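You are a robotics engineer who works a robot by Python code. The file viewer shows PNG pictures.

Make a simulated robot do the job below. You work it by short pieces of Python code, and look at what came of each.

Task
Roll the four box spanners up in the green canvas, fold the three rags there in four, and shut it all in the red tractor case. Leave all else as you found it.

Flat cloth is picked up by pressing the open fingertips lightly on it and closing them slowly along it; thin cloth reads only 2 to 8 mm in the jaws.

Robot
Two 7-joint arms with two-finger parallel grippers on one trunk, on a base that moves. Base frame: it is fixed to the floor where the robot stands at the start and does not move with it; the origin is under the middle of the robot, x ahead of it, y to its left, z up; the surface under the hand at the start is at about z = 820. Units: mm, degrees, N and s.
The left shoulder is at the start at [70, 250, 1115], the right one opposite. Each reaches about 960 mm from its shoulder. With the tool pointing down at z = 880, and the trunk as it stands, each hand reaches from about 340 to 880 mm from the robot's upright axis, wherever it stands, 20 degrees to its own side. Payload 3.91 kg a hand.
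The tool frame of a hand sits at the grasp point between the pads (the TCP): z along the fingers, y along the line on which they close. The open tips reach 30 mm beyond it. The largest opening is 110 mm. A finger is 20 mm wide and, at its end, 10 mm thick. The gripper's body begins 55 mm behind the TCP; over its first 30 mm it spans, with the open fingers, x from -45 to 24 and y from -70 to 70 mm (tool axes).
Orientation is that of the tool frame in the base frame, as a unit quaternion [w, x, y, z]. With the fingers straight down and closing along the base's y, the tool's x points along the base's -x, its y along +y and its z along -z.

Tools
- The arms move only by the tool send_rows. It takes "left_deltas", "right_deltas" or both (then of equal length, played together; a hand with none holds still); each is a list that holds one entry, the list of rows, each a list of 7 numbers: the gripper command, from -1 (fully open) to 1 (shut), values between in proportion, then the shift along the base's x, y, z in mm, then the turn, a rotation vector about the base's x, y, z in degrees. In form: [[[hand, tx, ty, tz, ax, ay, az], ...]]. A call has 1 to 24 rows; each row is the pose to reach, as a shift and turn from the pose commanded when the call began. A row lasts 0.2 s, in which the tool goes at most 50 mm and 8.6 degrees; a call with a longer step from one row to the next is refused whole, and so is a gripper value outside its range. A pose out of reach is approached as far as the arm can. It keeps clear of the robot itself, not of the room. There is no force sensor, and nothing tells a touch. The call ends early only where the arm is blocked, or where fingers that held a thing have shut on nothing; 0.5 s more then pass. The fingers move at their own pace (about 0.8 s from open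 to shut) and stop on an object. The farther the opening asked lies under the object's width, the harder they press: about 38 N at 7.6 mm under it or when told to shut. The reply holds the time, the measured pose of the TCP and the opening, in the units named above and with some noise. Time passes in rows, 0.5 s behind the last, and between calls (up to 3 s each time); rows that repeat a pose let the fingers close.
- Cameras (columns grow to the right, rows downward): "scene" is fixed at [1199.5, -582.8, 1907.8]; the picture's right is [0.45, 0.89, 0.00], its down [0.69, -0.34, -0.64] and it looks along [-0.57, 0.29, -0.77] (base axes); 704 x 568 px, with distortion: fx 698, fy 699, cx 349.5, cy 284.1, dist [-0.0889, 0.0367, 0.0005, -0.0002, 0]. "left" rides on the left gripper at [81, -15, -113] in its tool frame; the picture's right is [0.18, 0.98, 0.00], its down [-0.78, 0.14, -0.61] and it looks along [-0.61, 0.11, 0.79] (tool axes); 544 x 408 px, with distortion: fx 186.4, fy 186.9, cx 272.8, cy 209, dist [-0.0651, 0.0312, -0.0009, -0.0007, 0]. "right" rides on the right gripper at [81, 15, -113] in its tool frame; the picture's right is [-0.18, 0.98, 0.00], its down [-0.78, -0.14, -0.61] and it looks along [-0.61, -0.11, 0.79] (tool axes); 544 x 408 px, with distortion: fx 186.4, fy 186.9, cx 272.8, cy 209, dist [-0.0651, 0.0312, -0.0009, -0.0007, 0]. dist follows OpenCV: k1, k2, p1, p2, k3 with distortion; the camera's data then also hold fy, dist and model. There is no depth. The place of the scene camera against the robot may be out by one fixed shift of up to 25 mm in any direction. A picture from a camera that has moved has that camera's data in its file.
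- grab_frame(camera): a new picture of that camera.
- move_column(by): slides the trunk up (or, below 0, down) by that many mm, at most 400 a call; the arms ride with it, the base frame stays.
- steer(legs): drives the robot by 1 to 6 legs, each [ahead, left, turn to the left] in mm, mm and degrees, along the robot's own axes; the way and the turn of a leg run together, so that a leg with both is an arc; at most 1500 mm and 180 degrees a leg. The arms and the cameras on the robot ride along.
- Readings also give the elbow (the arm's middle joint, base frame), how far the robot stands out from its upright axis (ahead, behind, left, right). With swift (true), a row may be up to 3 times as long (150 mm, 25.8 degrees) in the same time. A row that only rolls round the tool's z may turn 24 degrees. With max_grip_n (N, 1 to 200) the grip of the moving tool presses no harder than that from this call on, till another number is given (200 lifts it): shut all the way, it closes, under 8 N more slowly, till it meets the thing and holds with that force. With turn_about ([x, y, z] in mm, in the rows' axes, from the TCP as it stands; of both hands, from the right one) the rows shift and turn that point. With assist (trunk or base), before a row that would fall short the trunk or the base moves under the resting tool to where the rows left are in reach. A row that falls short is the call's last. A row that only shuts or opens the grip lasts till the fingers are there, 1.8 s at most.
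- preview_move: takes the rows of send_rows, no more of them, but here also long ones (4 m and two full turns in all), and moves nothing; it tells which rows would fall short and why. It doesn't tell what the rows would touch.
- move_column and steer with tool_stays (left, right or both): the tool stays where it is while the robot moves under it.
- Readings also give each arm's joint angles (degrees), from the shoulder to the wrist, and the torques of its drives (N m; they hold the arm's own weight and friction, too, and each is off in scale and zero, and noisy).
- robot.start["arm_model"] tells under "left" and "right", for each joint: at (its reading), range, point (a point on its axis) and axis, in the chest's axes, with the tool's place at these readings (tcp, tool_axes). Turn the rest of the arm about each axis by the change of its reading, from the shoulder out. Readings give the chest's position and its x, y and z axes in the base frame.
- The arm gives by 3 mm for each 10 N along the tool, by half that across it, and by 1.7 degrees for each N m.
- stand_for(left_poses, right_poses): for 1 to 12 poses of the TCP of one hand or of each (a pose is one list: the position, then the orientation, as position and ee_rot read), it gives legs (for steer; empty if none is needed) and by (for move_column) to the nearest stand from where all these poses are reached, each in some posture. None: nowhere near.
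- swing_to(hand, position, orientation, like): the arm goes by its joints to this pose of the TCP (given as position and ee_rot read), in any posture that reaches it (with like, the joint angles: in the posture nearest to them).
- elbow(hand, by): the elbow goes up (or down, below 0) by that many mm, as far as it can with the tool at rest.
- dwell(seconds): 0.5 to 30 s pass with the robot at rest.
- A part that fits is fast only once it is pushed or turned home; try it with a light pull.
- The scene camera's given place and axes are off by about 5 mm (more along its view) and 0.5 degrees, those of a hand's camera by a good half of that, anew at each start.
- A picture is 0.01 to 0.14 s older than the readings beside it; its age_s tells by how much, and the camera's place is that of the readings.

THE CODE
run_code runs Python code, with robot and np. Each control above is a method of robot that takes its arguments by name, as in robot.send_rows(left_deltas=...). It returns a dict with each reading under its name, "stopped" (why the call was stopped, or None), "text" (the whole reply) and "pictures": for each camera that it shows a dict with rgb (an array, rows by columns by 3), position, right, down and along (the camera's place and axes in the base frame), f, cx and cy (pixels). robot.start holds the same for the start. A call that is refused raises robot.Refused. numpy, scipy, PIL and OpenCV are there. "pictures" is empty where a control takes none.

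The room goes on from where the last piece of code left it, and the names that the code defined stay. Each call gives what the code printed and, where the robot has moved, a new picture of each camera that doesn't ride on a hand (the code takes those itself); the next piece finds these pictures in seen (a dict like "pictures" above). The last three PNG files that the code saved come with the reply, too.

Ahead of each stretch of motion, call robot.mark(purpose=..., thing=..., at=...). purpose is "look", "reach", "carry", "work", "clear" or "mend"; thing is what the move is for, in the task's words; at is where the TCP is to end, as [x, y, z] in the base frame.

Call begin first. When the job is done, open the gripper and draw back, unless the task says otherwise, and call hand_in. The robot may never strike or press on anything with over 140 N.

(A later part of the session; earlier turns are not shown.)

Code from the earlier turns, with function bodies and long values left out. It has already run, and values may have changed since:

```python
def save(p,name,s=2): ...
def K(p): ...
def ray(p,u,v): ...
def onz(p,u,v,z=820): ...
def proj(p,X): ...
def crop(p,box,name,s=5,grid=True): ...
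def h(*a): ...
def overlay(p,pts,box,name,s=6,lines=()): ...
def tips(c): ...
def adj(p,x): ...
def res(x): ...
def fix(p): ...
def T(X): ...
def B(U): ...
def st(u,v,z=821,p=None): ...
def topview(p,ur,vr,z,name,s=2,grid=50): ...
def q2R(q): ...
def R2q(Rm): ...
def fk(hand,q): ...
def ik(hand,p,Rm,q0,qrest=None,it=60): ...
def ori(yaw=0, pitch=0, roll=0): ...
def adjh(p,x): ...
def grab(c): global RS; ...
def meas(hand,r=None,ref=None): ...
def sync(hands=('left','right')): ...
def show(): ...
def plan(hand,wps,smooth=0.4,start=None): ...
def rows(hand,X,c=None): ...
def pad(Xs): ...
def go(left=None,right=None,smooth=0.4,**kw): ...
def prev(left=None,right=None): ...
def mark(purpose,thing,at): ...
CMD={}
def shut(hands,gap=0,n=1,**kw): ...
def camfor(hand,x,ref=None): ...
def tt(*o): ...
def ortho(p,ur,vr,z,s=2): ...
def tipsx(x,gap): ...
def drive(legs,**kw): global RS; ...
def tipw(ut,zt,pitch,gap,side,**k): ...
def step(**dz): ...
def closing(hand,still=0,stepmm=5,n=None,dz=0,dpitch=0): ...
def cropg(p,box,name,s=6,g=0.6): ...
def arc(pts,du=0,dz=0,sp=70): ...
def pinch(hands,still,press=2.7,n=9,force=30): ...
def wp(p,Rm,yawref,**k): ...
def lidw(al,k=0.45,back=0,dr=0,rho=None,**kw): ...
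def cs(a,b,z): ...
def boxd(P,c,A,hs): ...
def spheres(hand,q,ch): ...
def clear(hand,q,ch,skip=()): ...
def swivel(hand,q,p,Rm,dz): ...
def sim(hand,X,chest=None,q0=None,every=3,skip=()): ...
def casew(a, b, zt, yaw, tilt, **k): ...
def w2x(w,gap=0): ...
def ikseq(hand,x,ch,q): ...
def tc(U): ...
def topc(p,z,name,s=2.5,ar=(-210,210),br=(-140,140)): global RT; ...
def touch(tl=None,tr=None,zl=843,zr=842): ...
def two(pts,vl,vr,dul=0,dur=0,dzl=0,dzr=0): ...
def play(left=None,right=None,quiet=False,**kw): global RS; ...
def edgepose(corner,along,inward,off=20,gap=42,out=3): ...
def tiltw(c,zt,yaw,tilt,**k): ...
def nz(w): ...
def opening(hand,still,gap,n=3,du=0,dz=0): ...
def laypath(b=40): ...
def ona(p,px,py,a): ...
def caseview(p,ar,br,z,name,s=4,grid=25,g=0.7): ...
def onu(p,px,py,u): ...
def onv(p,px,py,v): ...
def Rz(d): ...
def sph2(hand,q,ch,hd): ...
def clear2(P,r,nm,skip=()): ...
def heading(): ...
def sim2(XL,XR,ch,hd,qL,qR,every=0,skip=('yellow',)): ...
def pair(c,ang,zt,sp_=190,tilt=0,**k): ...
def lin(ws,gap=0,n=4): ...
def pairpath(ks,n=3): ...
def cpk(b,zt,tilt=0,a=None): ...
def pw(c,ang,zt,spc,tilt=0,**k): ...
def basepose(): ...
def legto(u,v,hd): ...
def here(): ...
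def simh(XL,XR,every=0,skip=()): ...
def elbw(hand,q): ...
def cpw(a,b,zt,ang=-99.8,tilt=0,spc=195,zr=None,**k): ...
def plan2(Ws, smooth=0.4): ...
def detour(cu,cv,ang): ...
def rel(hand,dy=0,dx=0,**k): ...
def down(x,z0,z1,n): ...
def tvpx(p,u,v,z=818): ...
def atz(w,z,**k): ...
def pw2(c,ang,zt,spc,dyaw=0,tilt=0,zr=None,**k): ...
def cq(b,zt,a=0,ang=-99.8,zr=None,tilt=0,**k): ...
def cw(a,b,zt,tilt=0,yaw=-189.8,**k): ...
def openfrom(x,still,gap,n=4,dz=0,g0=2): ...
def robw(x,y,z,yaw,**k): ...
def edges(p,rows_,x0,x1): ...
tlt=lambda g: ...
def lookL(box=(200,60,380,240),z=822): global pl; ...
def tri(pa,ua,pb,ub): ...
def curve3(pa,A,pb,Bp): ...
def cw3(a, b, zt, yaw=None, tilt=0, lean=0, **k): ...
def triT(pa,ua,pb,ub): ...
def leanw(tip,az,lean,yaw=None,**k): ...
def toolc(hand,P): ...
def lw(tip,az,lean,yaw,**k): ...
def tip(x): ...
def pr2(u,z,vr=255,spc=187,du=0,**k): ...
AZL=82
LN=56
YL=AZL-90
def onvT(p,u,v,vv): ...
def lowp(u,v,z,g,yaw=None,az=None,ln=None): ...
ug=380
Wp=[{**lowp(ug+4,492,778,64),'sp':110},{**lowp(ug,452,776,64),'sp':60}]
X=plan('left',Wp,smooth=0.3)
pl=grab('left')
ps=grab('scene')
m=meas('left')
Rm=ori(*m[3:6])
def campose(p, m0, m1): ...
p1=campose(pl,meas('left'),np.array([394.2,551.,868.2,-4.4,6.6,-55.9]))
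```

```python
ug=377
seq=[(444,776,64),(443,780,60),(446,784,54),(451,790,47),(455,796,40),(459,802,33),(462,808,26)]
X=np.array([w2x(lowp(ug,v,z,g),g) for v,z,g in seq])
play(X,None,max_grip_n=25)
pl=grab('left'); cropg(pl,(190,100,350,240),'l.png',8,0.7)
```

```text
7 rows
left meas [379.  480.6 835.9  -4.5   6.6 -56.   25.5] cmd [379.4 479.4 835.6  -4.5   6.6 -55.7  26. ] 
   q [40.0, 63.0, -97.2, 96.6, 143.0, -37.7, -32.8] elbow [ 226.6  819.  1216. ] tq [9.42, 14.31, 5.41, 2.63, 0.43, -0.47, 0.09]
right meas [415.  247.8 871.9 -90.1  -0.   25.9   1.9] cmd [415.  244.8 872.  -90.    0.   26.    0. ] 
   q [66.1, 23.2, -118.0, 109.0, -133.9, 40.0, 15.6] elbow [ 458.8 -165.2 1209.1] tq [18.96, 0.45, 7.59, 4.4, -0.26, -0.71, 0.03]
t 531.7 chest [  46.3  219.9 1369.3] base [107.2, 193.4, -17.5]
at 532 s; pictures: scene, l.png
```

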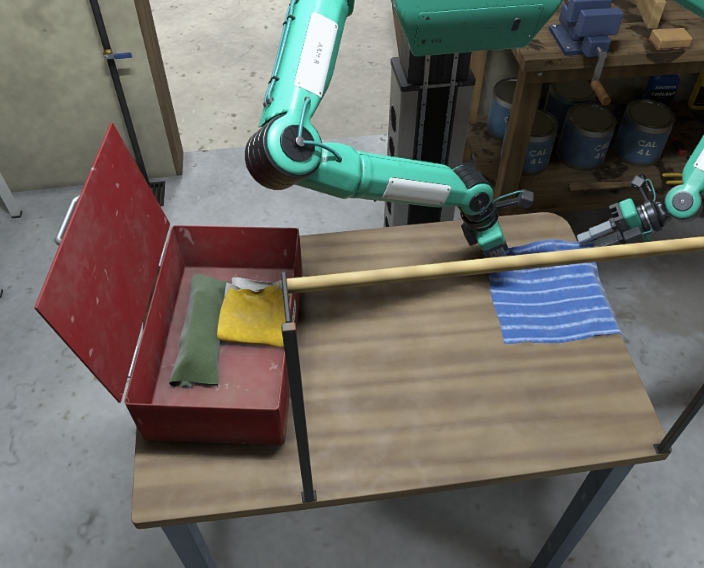

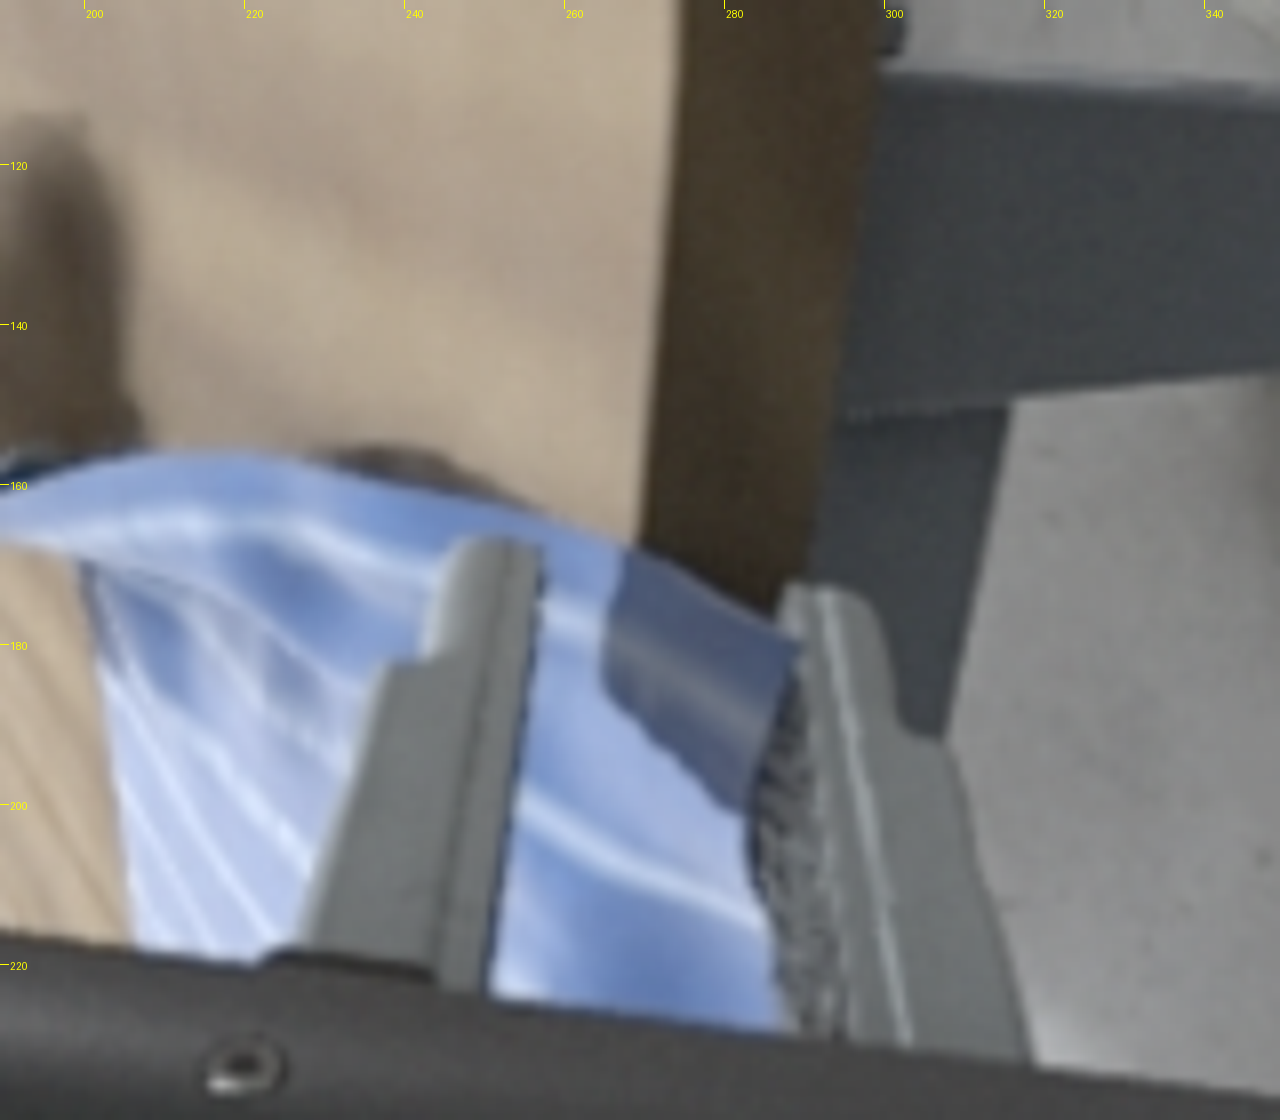

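```python
seq=[(462,812,19),(462,815,12),(462,817,5),(462,818,0),(462,818,0)]
X=np.array([w2x(lowp(ug,v,z,g),g) for v,z,g in seq])
play(X,None,max_grip_n=25)
pl=grab('left'); cropg(pl,(190,100,350,240),'l.png',8,0.7); ps=grab('scene'); topview(ps,(340,680),(170,520),818,'tv.png',3,25); pr=grab('right'); topview(pr,(340,680),(170,520),818,'r.png',3,25)
print(tip(meas('left')).round(1),tip(meas('right')).round(1))
```

```text
5 rows
left meas [379.4 487.6 834.6  -4.4   6.7 -55.9   1.7] cmd [380.5 486.6 834.8  -4.5   6.6 -55.7   0. ] 
   q [39.7, 63.3, -96.8, 95.9, 143.2, -38.6, -33.2] elbow [ 224.1  820.2 1217. ] tq [9.13, 15.43, 6.32, 3.08, 0.37, -0.55, 0.12]
right meas [415.  247.9 871.9 -90.1  -0.   25.9   1.9] cmd [415.  244.8 872.  -90.    0.   26.    0. ] 
   q [66.1, 23.2, -118.0, 109.1, -133.9, 40.0, 15.6] elbow [ 458.8 -165.2 1209.1] tq [19.26, 0.54, 7.69, 4.47, -0.18, -0.62, 0.02]
t 533.2 chest [  46.1  220.  1369.3] base [107.2, 193.4, -17.5]
[375.9 462.9 817.9] [415.  261.  844.9]
at 533 s; pictures: scene, l.png, tv.png, r.png
```

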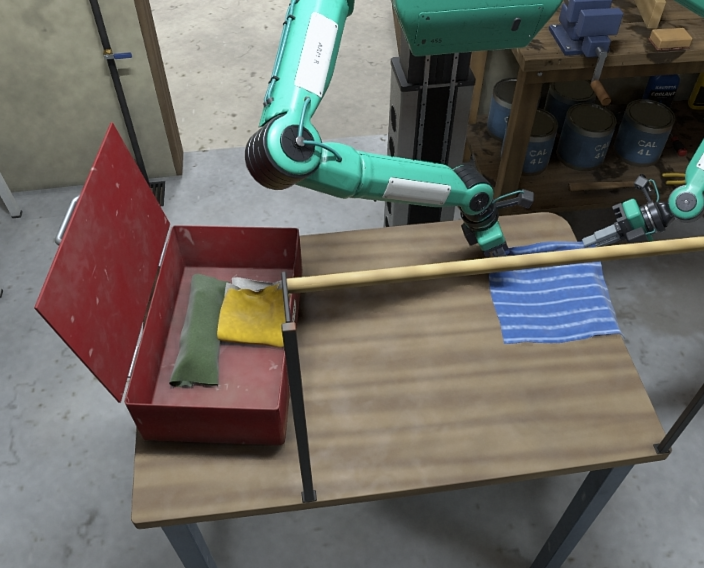

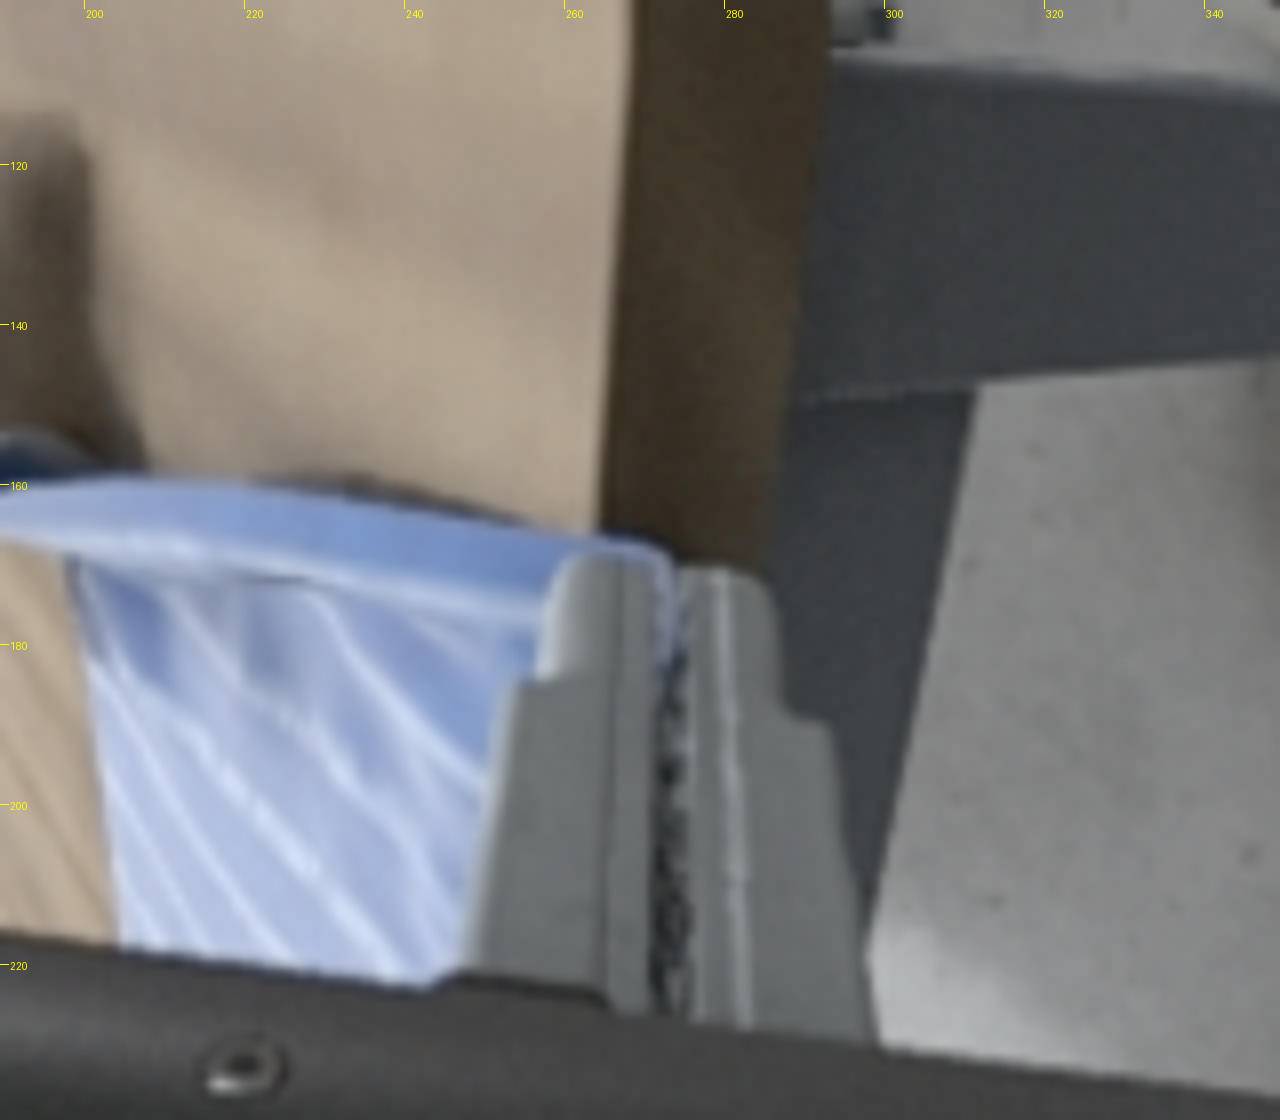

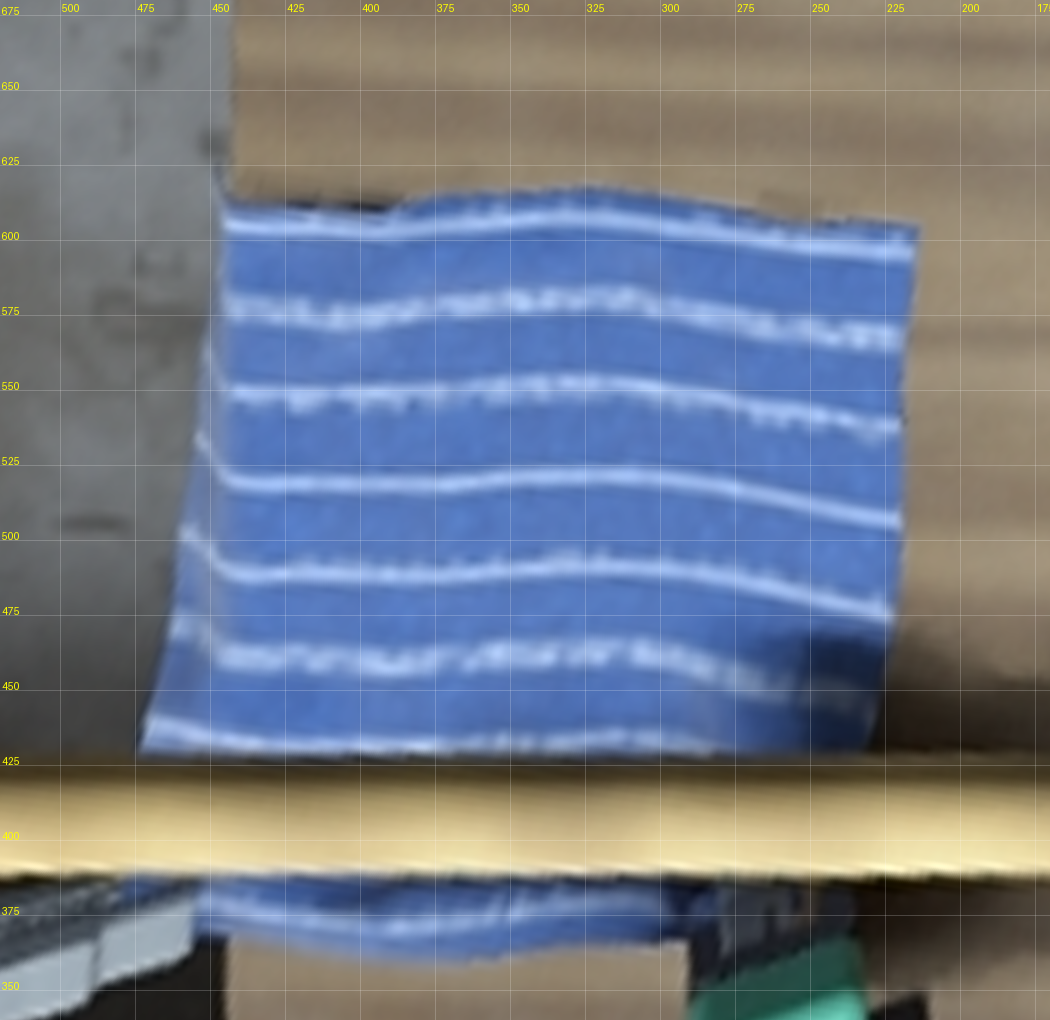

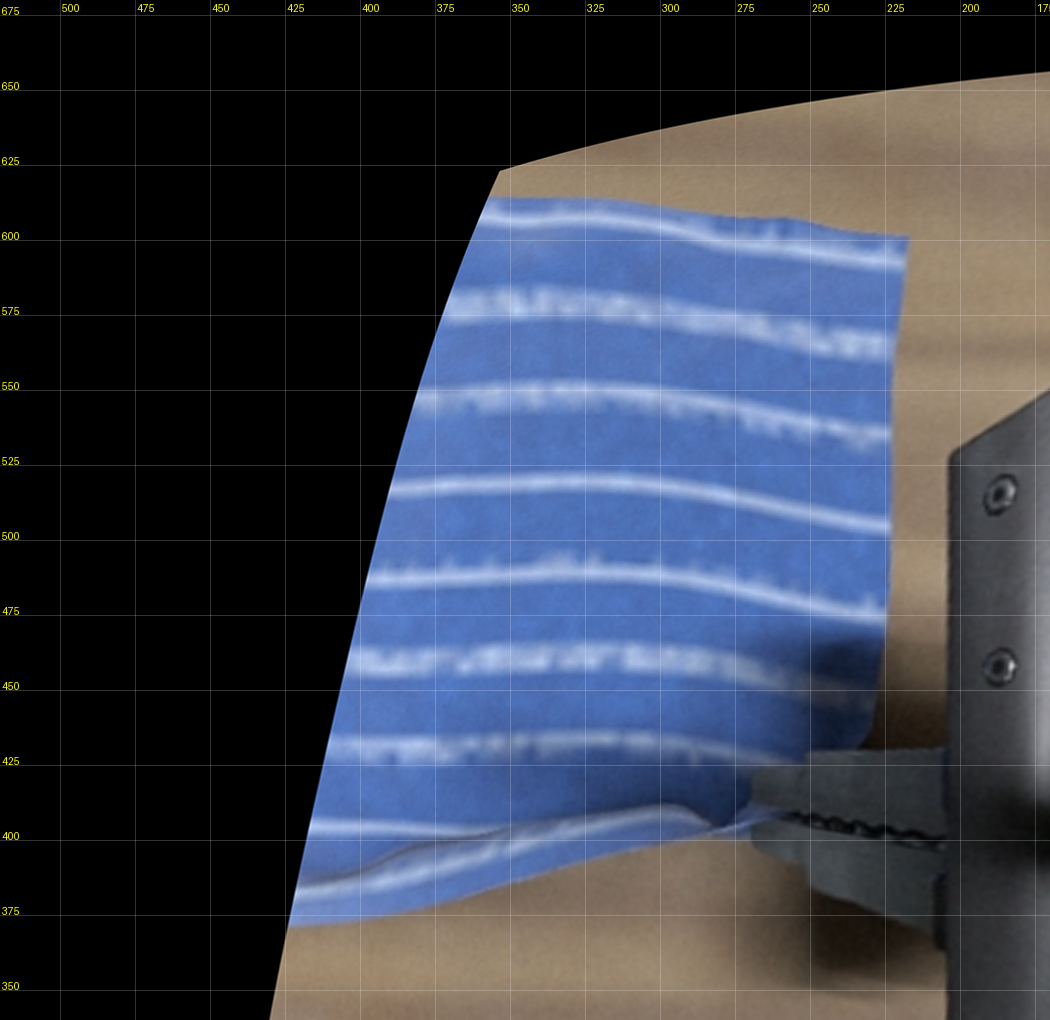

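```python
import inspect
print(CMD)
show()
ps=grab('scene'); pl=grab('left'); pr=grab('right')
save(ps,'s.png'); save(pl,'l.png'); save(pr,'r.png')
```

```text
{'left': array([380.5, 486.6, 834.8,  -4.5,   6.6, -55.7,   0. ]), 'right': array([415. , 244.8, 872. , -90. ,   0. ,  26. ,   0. ])}
left meas [379.4 487.6 834.6  -4.4   6.7 -55.9   1.7] cmd [380.5 486.6 834.8  -4.5   6.6 -55.7   0. ] 
   q [39.7, 63.3, -96.8, 95.9, 143.2, -38.6, -33.2] elbow [ 224.1  820.2 1217. ] tq [9.13, 15.43, 6.32, 3.08, 0.37, -0.55, 0.12]
right meas [415.  247.9 871.9 -90.1  -0.   25.9   1.9] cmd [415.  244.8 872.  -90.    0.   26.    0. ] 
   q [66.1, 23.2, -118.0, 109.1, -133.9, 40.0, 15.6] elbow [ 458.8 -165.2 1209.1] tq [19.26, 0.54, 7.69, 4.47, -0.18, -0.62, 0.02]
t 533.2 chest [  46.1  220.  1369.3] base [107.2, 193.4, -17.5]
at 533 s; pictures: s.png, l.png, r.png
```

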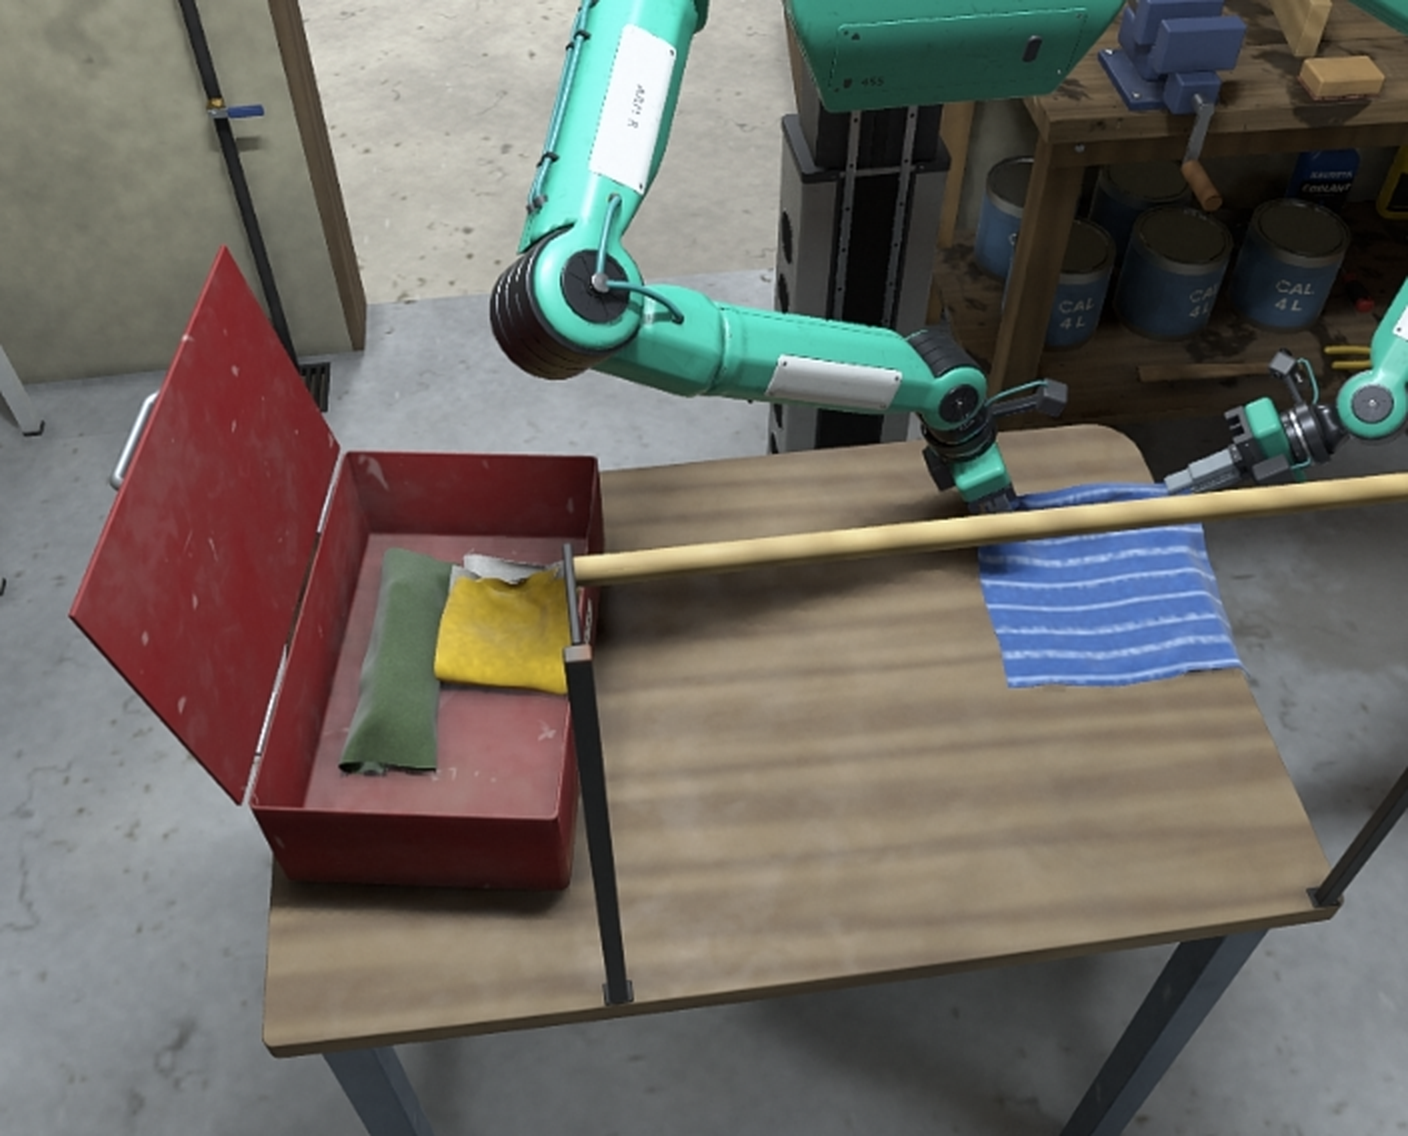

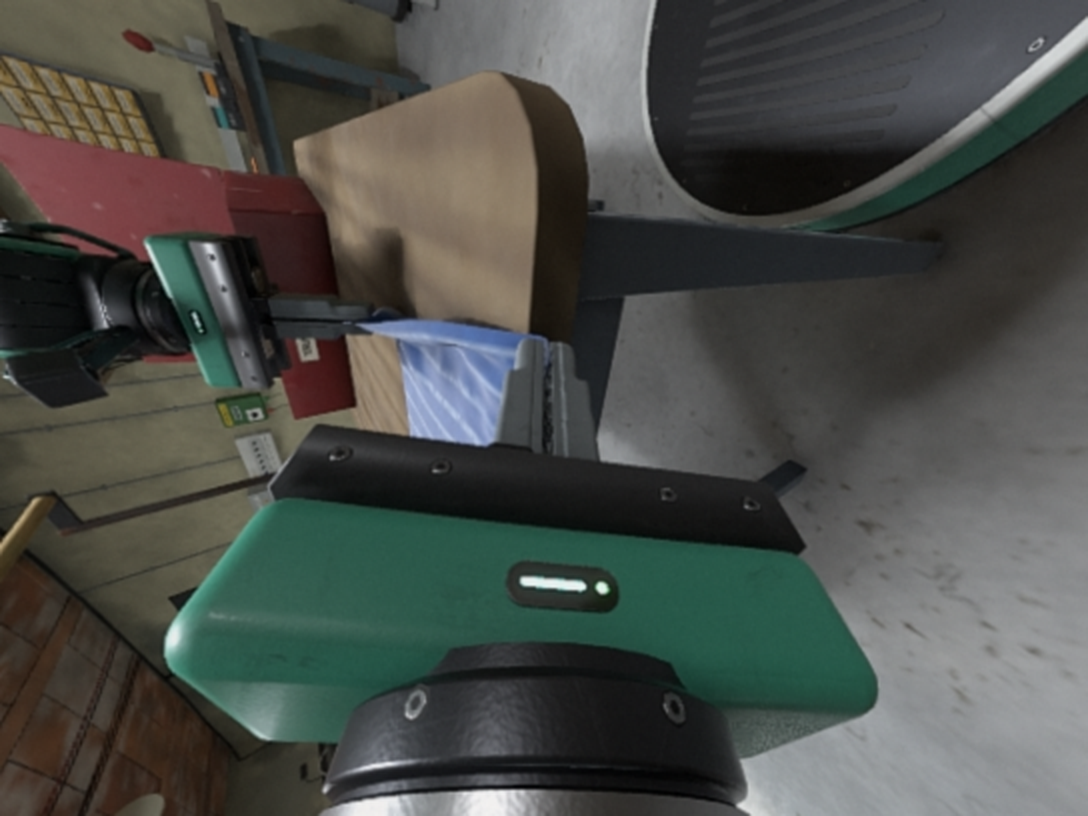

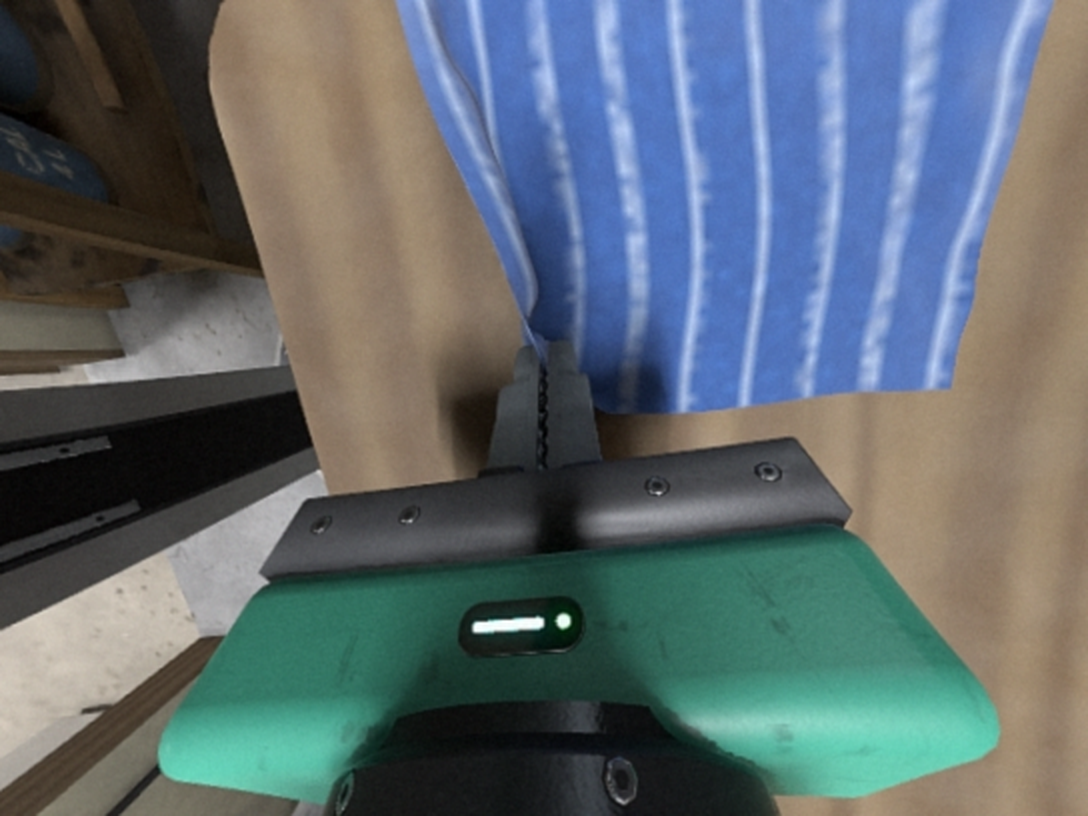

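```python
ch,hd,qa,qb=here()
def foldW(azl=(82,85,90,95,95),lnl=(56,52,48,48,52),yl=(25,55,85,110,125),azr=(-90,-80,-60,-40,-25),lnr=(26,26,30,38,45),yr=-90):
    TL=[(392,460,868),(432,456,915),(490,452,935),(560,450,900),(597,450,836)]
    TR=[(415,254,880),(440,250,915),(485,245,925),(548,238,888),(580,234,838)]
    return [[lw(TL[i],azl[i],lnl[i],YL+yl[i],sp=130),lw(TR[i],azr[i],lnr[i],yr,sp=130)] for i in range(5)]
Ws=foldW()
XL,XR=plan2(Ws,0.4)
print(len(XL))
r,a_,b_=sim2(XL,XR,ch,hd,qa,qb,every=2); print(r)
prev(XL,XR)
im=topview(ps,(300,700),(150,550),819,'t.png',2,50)
```

```text
20
0  l [ 41.  63. -97.  96. 143. -38. -30.] e0 (419, 'postL', 'box') r [  66.   24. -118.  109. -133.   39.   15.] e0 (187, 'wallL', 'fore') 231
2  l [  46.   65. -101.   99.  143.  -38.  -16.] e0 (410, 'postL', 'box') r [  68.   25. -118.  111. -132.   40.   15.] e0 (197, 'wallL', 'fore') 232
4  l [  52.   66. -104.  102.  143.  -37.    3.] e0 (397, 'postL', 'body') r [  71.   25. -118.  113. -129.   41.   14.] e0 (211, 'wallL', 'fore') 224
6  l [  59.   67. -109.  105.  141.  -36.   23.] e0 (372, 'postL', 'body') r [  75.   25. -118.  113. -120.   39.    9.] e0 (225, 'brR', 'elbow') 218
8  l [  66.   67. -113.  107.  139.  -34.   42.] e0 (347, 'postL', 'body') r [  78.   25. -119.  110. -108.   37.    1.] e0 (219, 'brR', 'elbow') 216
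10  l [  72.   65. -117.  106.  138.  -32.   60.] e0 (321, 'postL', 'body') r [  79.   25. -118.  105.  -90.   38.  -15.] e0 (217, 'brR', 'elbow') 216
12  l [  76.   61. -120.  103.  141.  -30.   74.] e0 (293, 'postL', 'body') r [  77.   24. -114.   95.  -74.   45.  -31.] e0 (211, 'rod', 'wrist') 210
14  l [  74.   56. -119.   95.  148.  -30.   83.] e0 (252, 'postL', 'body') r [  72.   20. -109.   78.  -61.   57.  -46.] e0 (185, 'rod', 'wrist') 212
16  l [  68.   51. -115.   84.  156.  -33.   85.] e0 (226, 'postL', 'body') r [  67.   12. -107.   59.  -55.   71.  -56.] e0 (189, 'rod', 'fore') 216
18  l [  63.   47. -113.   75.  162.  -38.   86.] e0 (205, 'postL', 'cam') r [  64.    4. -107.   40.  -52.   82.  -62.] e0 (182, 'postL', 'cam') 218
19  l [  63.   47. -112.   74.  162.  -38.   86.] e0 (204, 'postL', 'cam') r [  64.    4. -107.   39.  -52.   82.  -63.] e0 (181, 'postL', 'cam') 218
{'left': [(204, 'postL', 'cam', 19), 0, 2], 'right': [(181, 'postL', 'cam', 19), 0, 27], 'self': (210, 'cam', 'cam', 12)}
every row is in reach
at 533 s; pictures: scene, t.png
```

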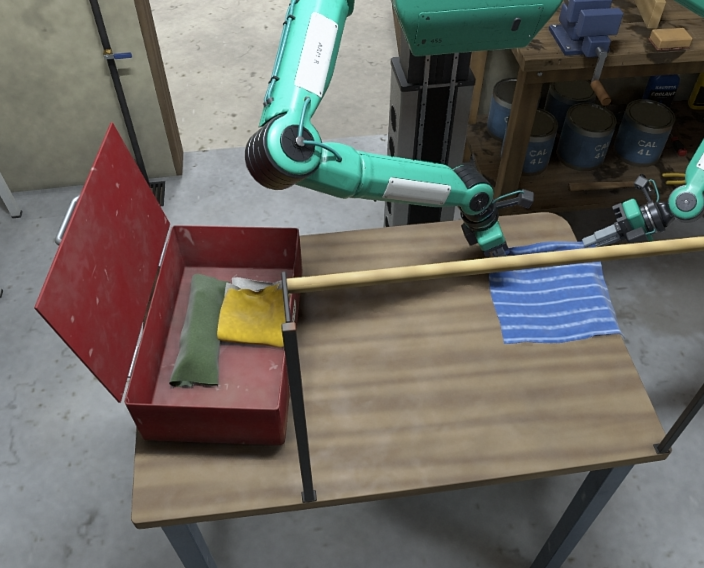

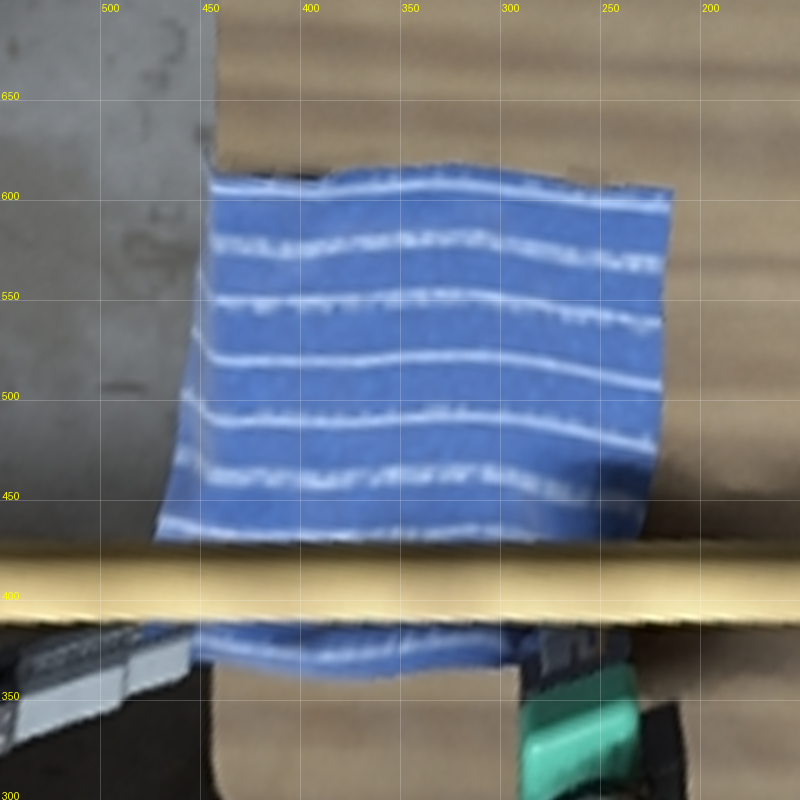

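```python
def foldW(azl=(82,86,92,99,104),lnl=(56,53,50,50,52),yl=(25,55,88,115,135),azr=(-90,-80,-60,-40,-25),lnr=(26,26,30,38,45),yr=-90):
    TL=[(392,460,868),(432,455,913),(490,450,932),(560,447,898),(597,445,838)]
    TR=[(415,254,880),(440,249,914),(485,243,923),(548,237,888),(580,234,839)]
    return [[lw(TL[i],azl[i],lnl[i],YL+yl[i],sp=130),lw(TR[i],azr[i],lnr[i],yr,sp=130)] for i in range(5)]
Ws=foldW()
XL,XR=plan2(Ws,0.4)
r,a_,b_=sim2(XL,XR,ch,hd,qa,qb); print(r,a_.round(),b_.round())
print([round(float(np.linalg.norm(tip(a)-tip(b)))) for a,b in zip(XL,XR)])
if r['left'][2]>=3:
    mark('work','blue rag, first fold',XL[-1])
    play(XL,XR)
    ps=grab('scene'); pl=grab('left'); pr=grab('right')
    topview(ps,(400,700),(150,550),819,'t.png',2.5,50); save(pl,'l.png'); save(pr,'r.png')
```

```text
{'left': [(215, 'postL', 'cam', 19), 0, 1], 'right': [(181, 'postL', 'cam', 19), 0, 27], 'self': (215, 'cam', 'cam', 12)} [  61.   49. -110.   80.  163.  -28.   90.] [  64.    4. -107.   40.  -52.   82.  -63.]
[209, 209, 208, 208, 207, 207, 206, 206, 206, 206, 207, 207, 208, 208, 209, 210, 211, 211, 212, 212]
at 533 s; pictures: none, as the robot has not moved
```

```python
for az,ln in [(70,56),(82,56),(82,45),(95,45),(95,40),(110,45),(82,62),(95,62),(70,45)]:
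    Ws=foldW(azl=np.linspace(82,az,5),lnl=np.linspace(56,ln,5),yl=np.array([25,55,85,108,122])+np.linspace(0,az-82,5))
    XL,XR=plan2(Ws,0.4)
    r,a_,b_=sim2(XL,XR,ch,hd,qa,qb); print(az,ln,r['left'],a_.round())
```

```text
70 56 [(156, 'postL', 'cam', 18), 0, 2] [  65.   35. -117.   55.  162.  -66.   83.]
82 56 [(176, 'postL', 'cam', 19), 0, 1] [  63.   41. -113.   64.  163.  -54.   88.]
82 45 [(169, 'postL', 'cam', 19), 0, 8] [  71.   41. -122.   72.  156.  -43.   97.]
95 45 [(186, 'postL', 'cam', 20), 0, 4] [  71.   45. -123.   79.  160.  -31.  102.]
95 40 [(180, 'postL', 'cam', 20), 0, 10] [  76.   43. -128.   81.  154.  -27.  110.]
110 45 [(208, 'postL', 'cam', 21), 0, 1] [  70.   48. -123.   87.  163.  -15.  108.]
82 62 [(181, 'postL', 'cam', 19), 0, 1] [  58.   40. -105.   59.  163.  -61.   86.]
95 62 [(208, 'postL', 'cam', 20), 0, 1] [ 52.  46. -98.  68. 163. -47.  90.]
70 45 [(155, 'postL', 'cam', 18), 0, 11] [  71.   37. -121.   65.  153.  -54.   92.]
at 533 s; pictures: none, as the robot has not moved
```

```python
Ws=foldW(azl=np.linspace(82,84,5),lnl=(55,52,48,46,45),yl=np.array([25,55,85,110,126]))
XL,XR=plan2(Ws,0.4)
r,a_,b_=sim2(XL,XR,ch,hd,qa,qb); print(r,a_.round(),b_.round())
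mark('work','blue rag, first fold',XL[-1])
play(XL,XR)
ps=grab('scene'); pl=grab('left'); pr=grab('right')
topview(ps,(400,700),(150,550),819,'t.png',2.5,50); save(pl,'l.png'); save(pr,'r.png')
```

```text
{'left': [(169, 'postL', 'cam', 19), 0, 8], 'right': [(181, 'postL', 'cam', 19), 0, 27], 'self': (188, 'cam', 'cam', 19)} [  71.   42. -122.   73.  156.  -42.  100.] [  64.    4. -107.   40.  -52.   82.  -63.]
20 rows
left meas [598.3 467.  858.6 119.5   4.2 -45.    1.9] cmd [599.2 466.1 859.2 119.7   4.2 -44.8   0. ] 
   q [63.9, 45.2, -107.8, 74.3, 141.4, -44.5, 108.1] elbow [ 364.3  745.  1234.1] tq [18.44, 7.3, 7.66, 0.24, 0.52, -0.22, 0.05]
right meas [600.1 226.9 860.4 -98.4  39.7  22.9   1.9] cmd [599.2 225.  860.2 -98.4  39.9  22.9   0. ] 
   q [64.0, 4.8, -105.5, 42.3, -54.4, 81.5, -60.9] elbow [ 474.7  -37.3 1188.1] tq [26.45, -0.56, 6.26, 0.78, 0.45, 0.47, -0.05]
t 538.1 chest [  48.   220.2 1368.8] base [107.1, 193.4, -17.5]
at 538 s; pictures: scene, t.png, l.png, r.png
```

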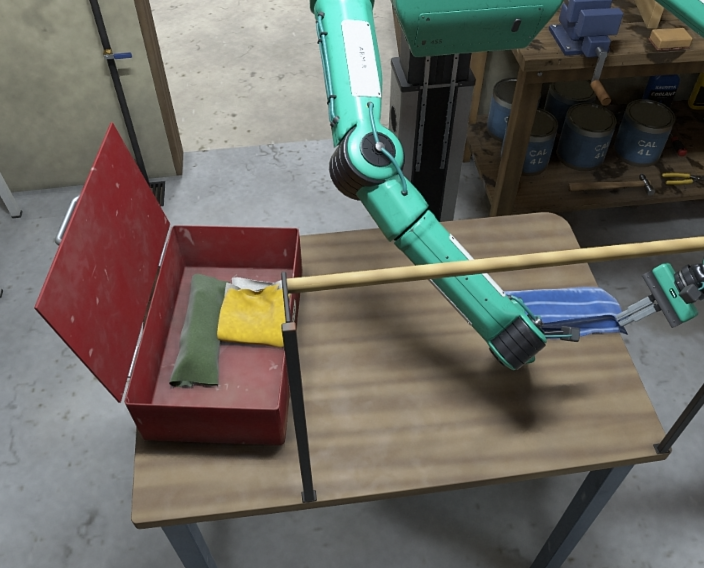

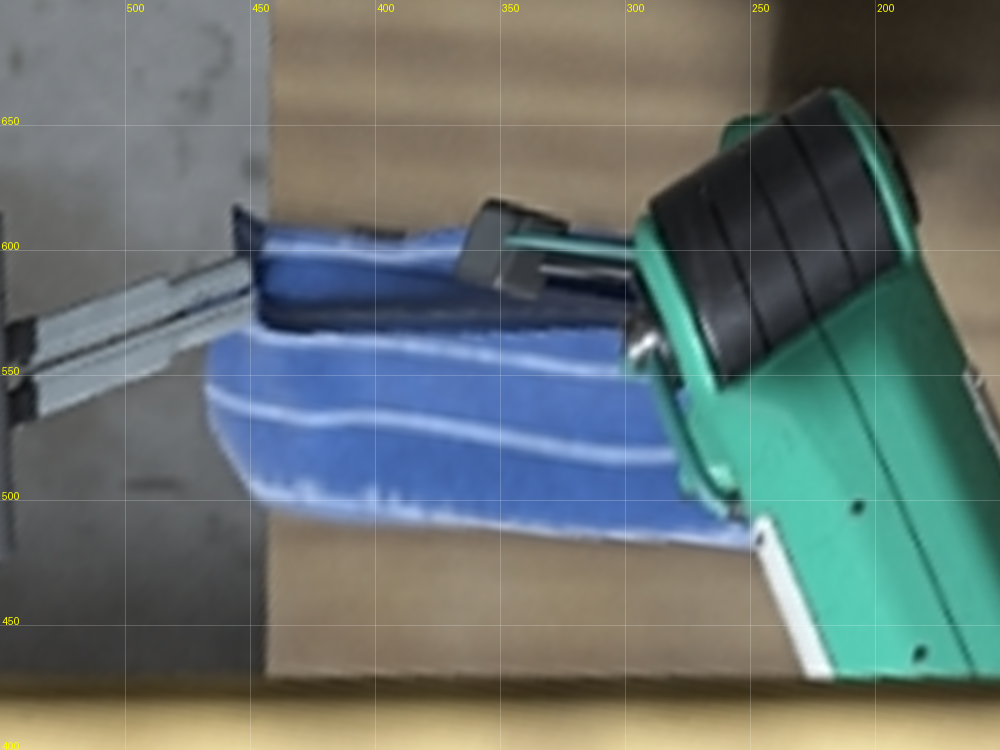

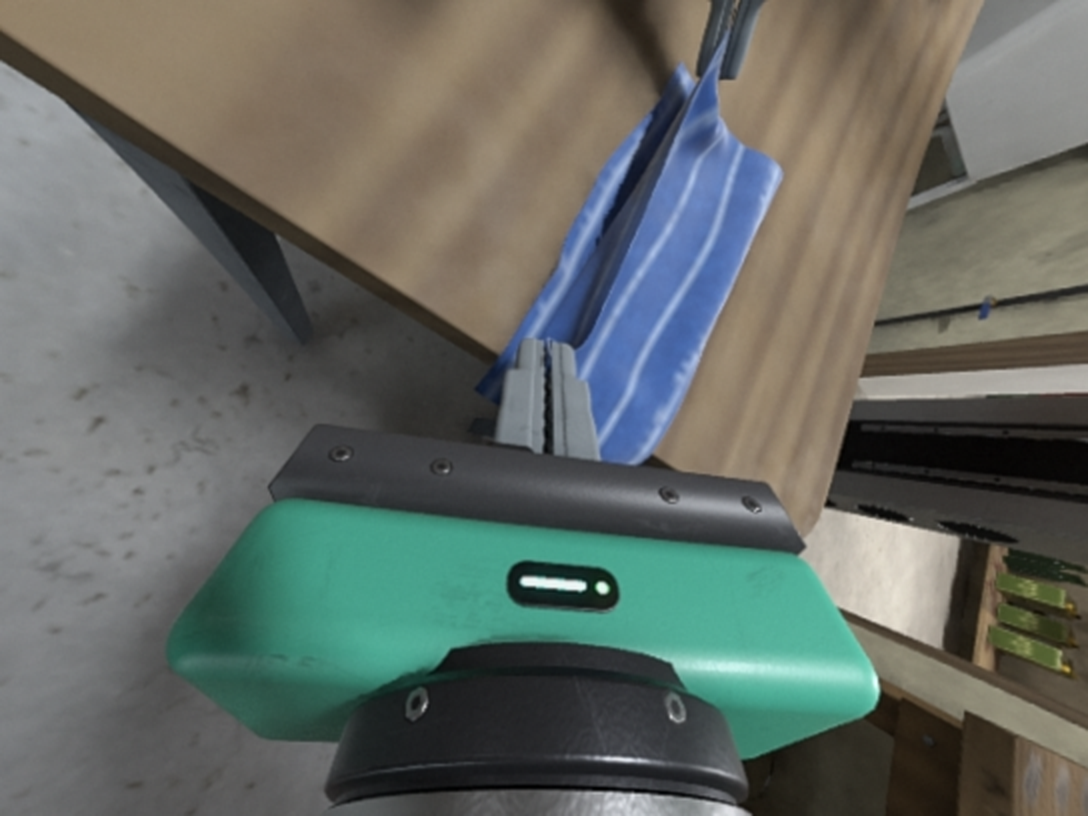

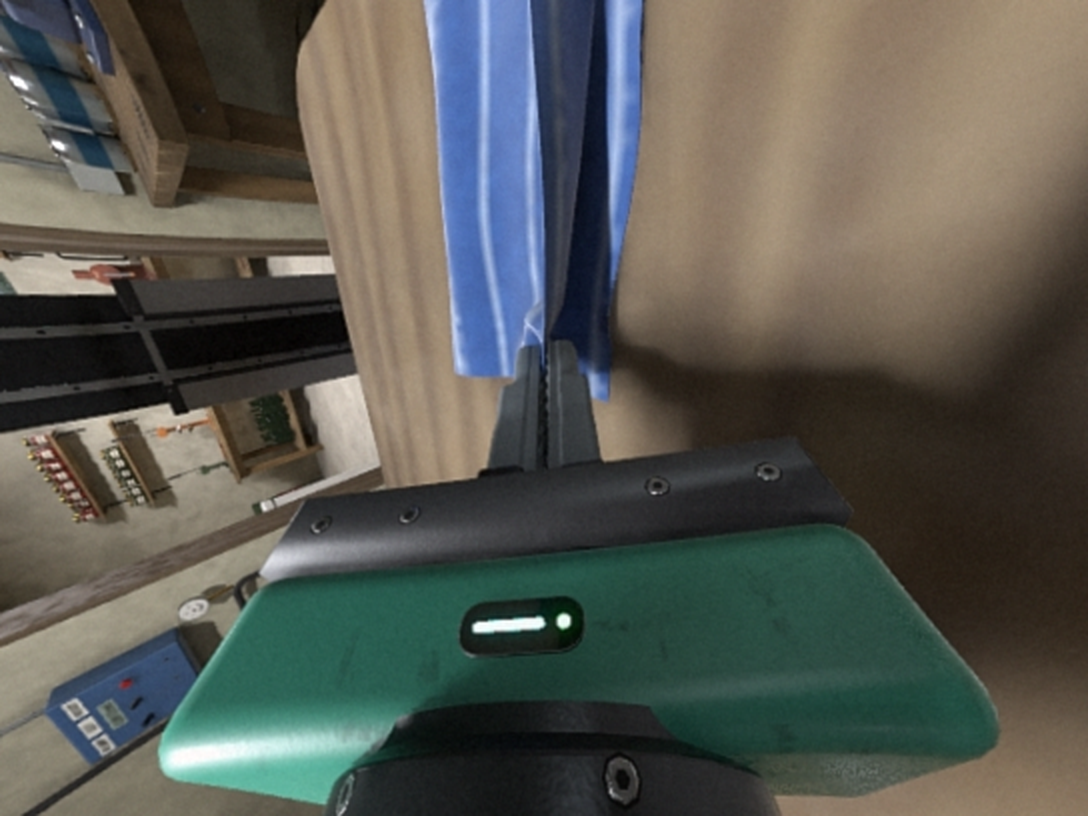

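```python
wl=lw((604,445,831),84,47,YL+148,sp=60); wr=lw((587,234,831),-22,50,-90,sp=60)
XL1,XR1=plan2([[wl,wr]],0.2)
def lower(x): return 1 if ori(*x[3:6])[2,1]<0 else -1
print(lower(XL1[-1]),lower(XR1[-1]),ori(*XL1[-1][3:6])[:,1].round(2),ori(*XR1[-1][3:6])[:,1].round(2))
OL=openfrom(XL1[-1],lower(XL1[-1]),22,n=3); OR=openfrom(XR1[-1],lower(XR1[-1]),22,n=3)
zl=ori(*OL[-1][3:6])[:,2]; zr=ori(*OR[-1][3:6])[:,2]
def sh(x,d,**k): return dict(u=x[0]+d[0],v=x[1]+d[1],z=x[2]+d[2],**k)
XL2=plan('left',[sh(OL[-1],(8,34,6),sp=90),{**lw((590,505,835),82,54,YL+95),'gap':45},{**lowp(550,500,790,64)}],0.4,start=OL[-1])
XR2=plan('right',[sh(OR[-1],(30,-14,10),sp=90),sh(OR[-1],(35,-40,60),sp=160),lw((540,120,980),-90,25,-90)],0.4,start=OR[-1])
XL=np.vstack([XL1,OL,XL2]); XR=np.vstack([XR1,OR,XR2])
ch,hd,qa,qb=here(); r,a_,b_=sim2(XL,XR,ch,hd,qa,qb); print(r,a_.round(),b_.round(),len(XL),len(XR))
prev(XL,XR)
print(np.array([tip(x) for x in XL]).round()); print(np.array([tip(x) for x in XR]).round())
```

```text
-1 1 [-0.6 -0.5  0.6] [ 0.7  0.1 -0.7]
{'left': [(153, 'postL', 'cam', 3), 0, 16], 'right': [(126, 'rod', 'wrist', 14), 0, 16], 'self': (190, 'cam', 'cam', 0)} [ 41.  48. -79.  68. 135. -60. -25.] [  85.   44. -114.  112.  -94.   42.  -24.] 31 20
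every row is in reach
[[598. 445. 837.]
 [600. 445. 835.]
 [603. 445. 832.]
 [604. 445. 831.]
 [604. 445. 831.]
 [602. 443. 833.]
 [600. 442. 835.]
 [598. 440. 837.]
 [599. 444. 838.]
 [602. 457. 840.]
 [604. 471. 842.]
 [603. 479. 842.]
 [601. 483. 841.]
 [599. 488. 839.]
 [596. 492. 838.]
 [594. 497. 837.]
 [592. 501. 836.]
 [589. 504. 835.]
 [586. 503. 833.]
 [582. 501. 832.]
 [579. 499. 830.]
 [575. 497. 829.]
 [572. 495. 827.]
 [568. 493. 825.]
 [565. 491. 824.]
 [561. 490. 822.]
 [558. 488. 821.]
 [554. 486. 819.]
 [551. 484. 818.]
 [548. 483. 817.]
 [548. 482. 817.]]
[[581. 234. 838.]
 [583. 234. 835.]
 [586. 234. 832.]
 [587. 234. 831.]
 [587. 234. 831.]
 [585. 234. 833.]
 [582. 233. 836.]
 [580. 233. 838.]
 [584. 231. 839.]
 [596. 225. 843.]
 [607. 216. 856.]
 [613. 203. 878.]
 [609. 189. 900.]
 [598. 177. 915.]
 [585. 165. 928.]
 [572. 153. 942.]
 [560. 141. 956.]
 [548. 129. 970.]
 [541. 121. 978.]
 [540. 120. 980.]]
at 538 s; pictures: scene
```

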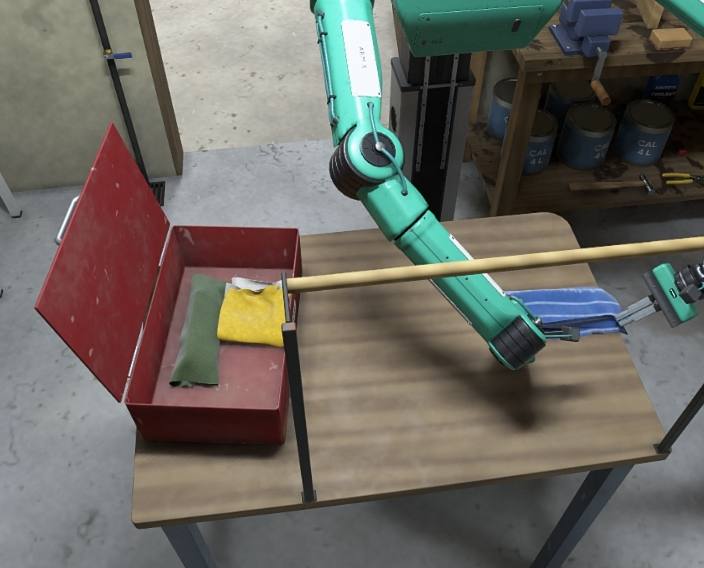

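```python
mark('work','blue rag, first fold',XL1[-1]); 
n1=len(XL1)
play(XL[:n1+3],XR[:n1+3],quiet=True)
mark('clear','blue rag',XL[-1])
play(XL[n1+3:],XR[n1+3:])
ps=grab('scene'); pl=grab('left'); pr=grab('right')
topview(ps,(400,700),(150,550),819,'t.png',2.5,50); save(pl,'l.png'); save(pr,'r.png')
```

```text
23 rows
left meas [550.2 507.8 833.2  -4.5   6.8 -55.6  62.9] cmd [551.  506.9 833.3  -4.5   6.6 -55.7  64. ] 
   q [37.5, 48.1, -72.3, 68.7, 130.4, -62.2, -22.7] elbow [ 277.8  758.4 1149.8] tq [15.03, 13.81, 7.16, 1.81, 0.63, -0.39, 0.11]
right meas [ 541.   108.7 1007.7  -90.1    0.2   25.    21.9] cmd [ 540.   107.3 1007.2  -90.     0.    25.    22. ] 
   q [85.3, 43.9, -114.3, 112.1, -94.0, 42.4, -23.2] elbow [ 421.2 -288.8 1337.3] tq [20.95, 1.24, 9.2, 1.76, -0.01, -0.66, 0.04]
t 545.2 chest [  46.9  219.1 1369.4] base [107.2, 193.4, -17.5]
at 545 s; pictures: scene, t.png, l.png, r.png
```

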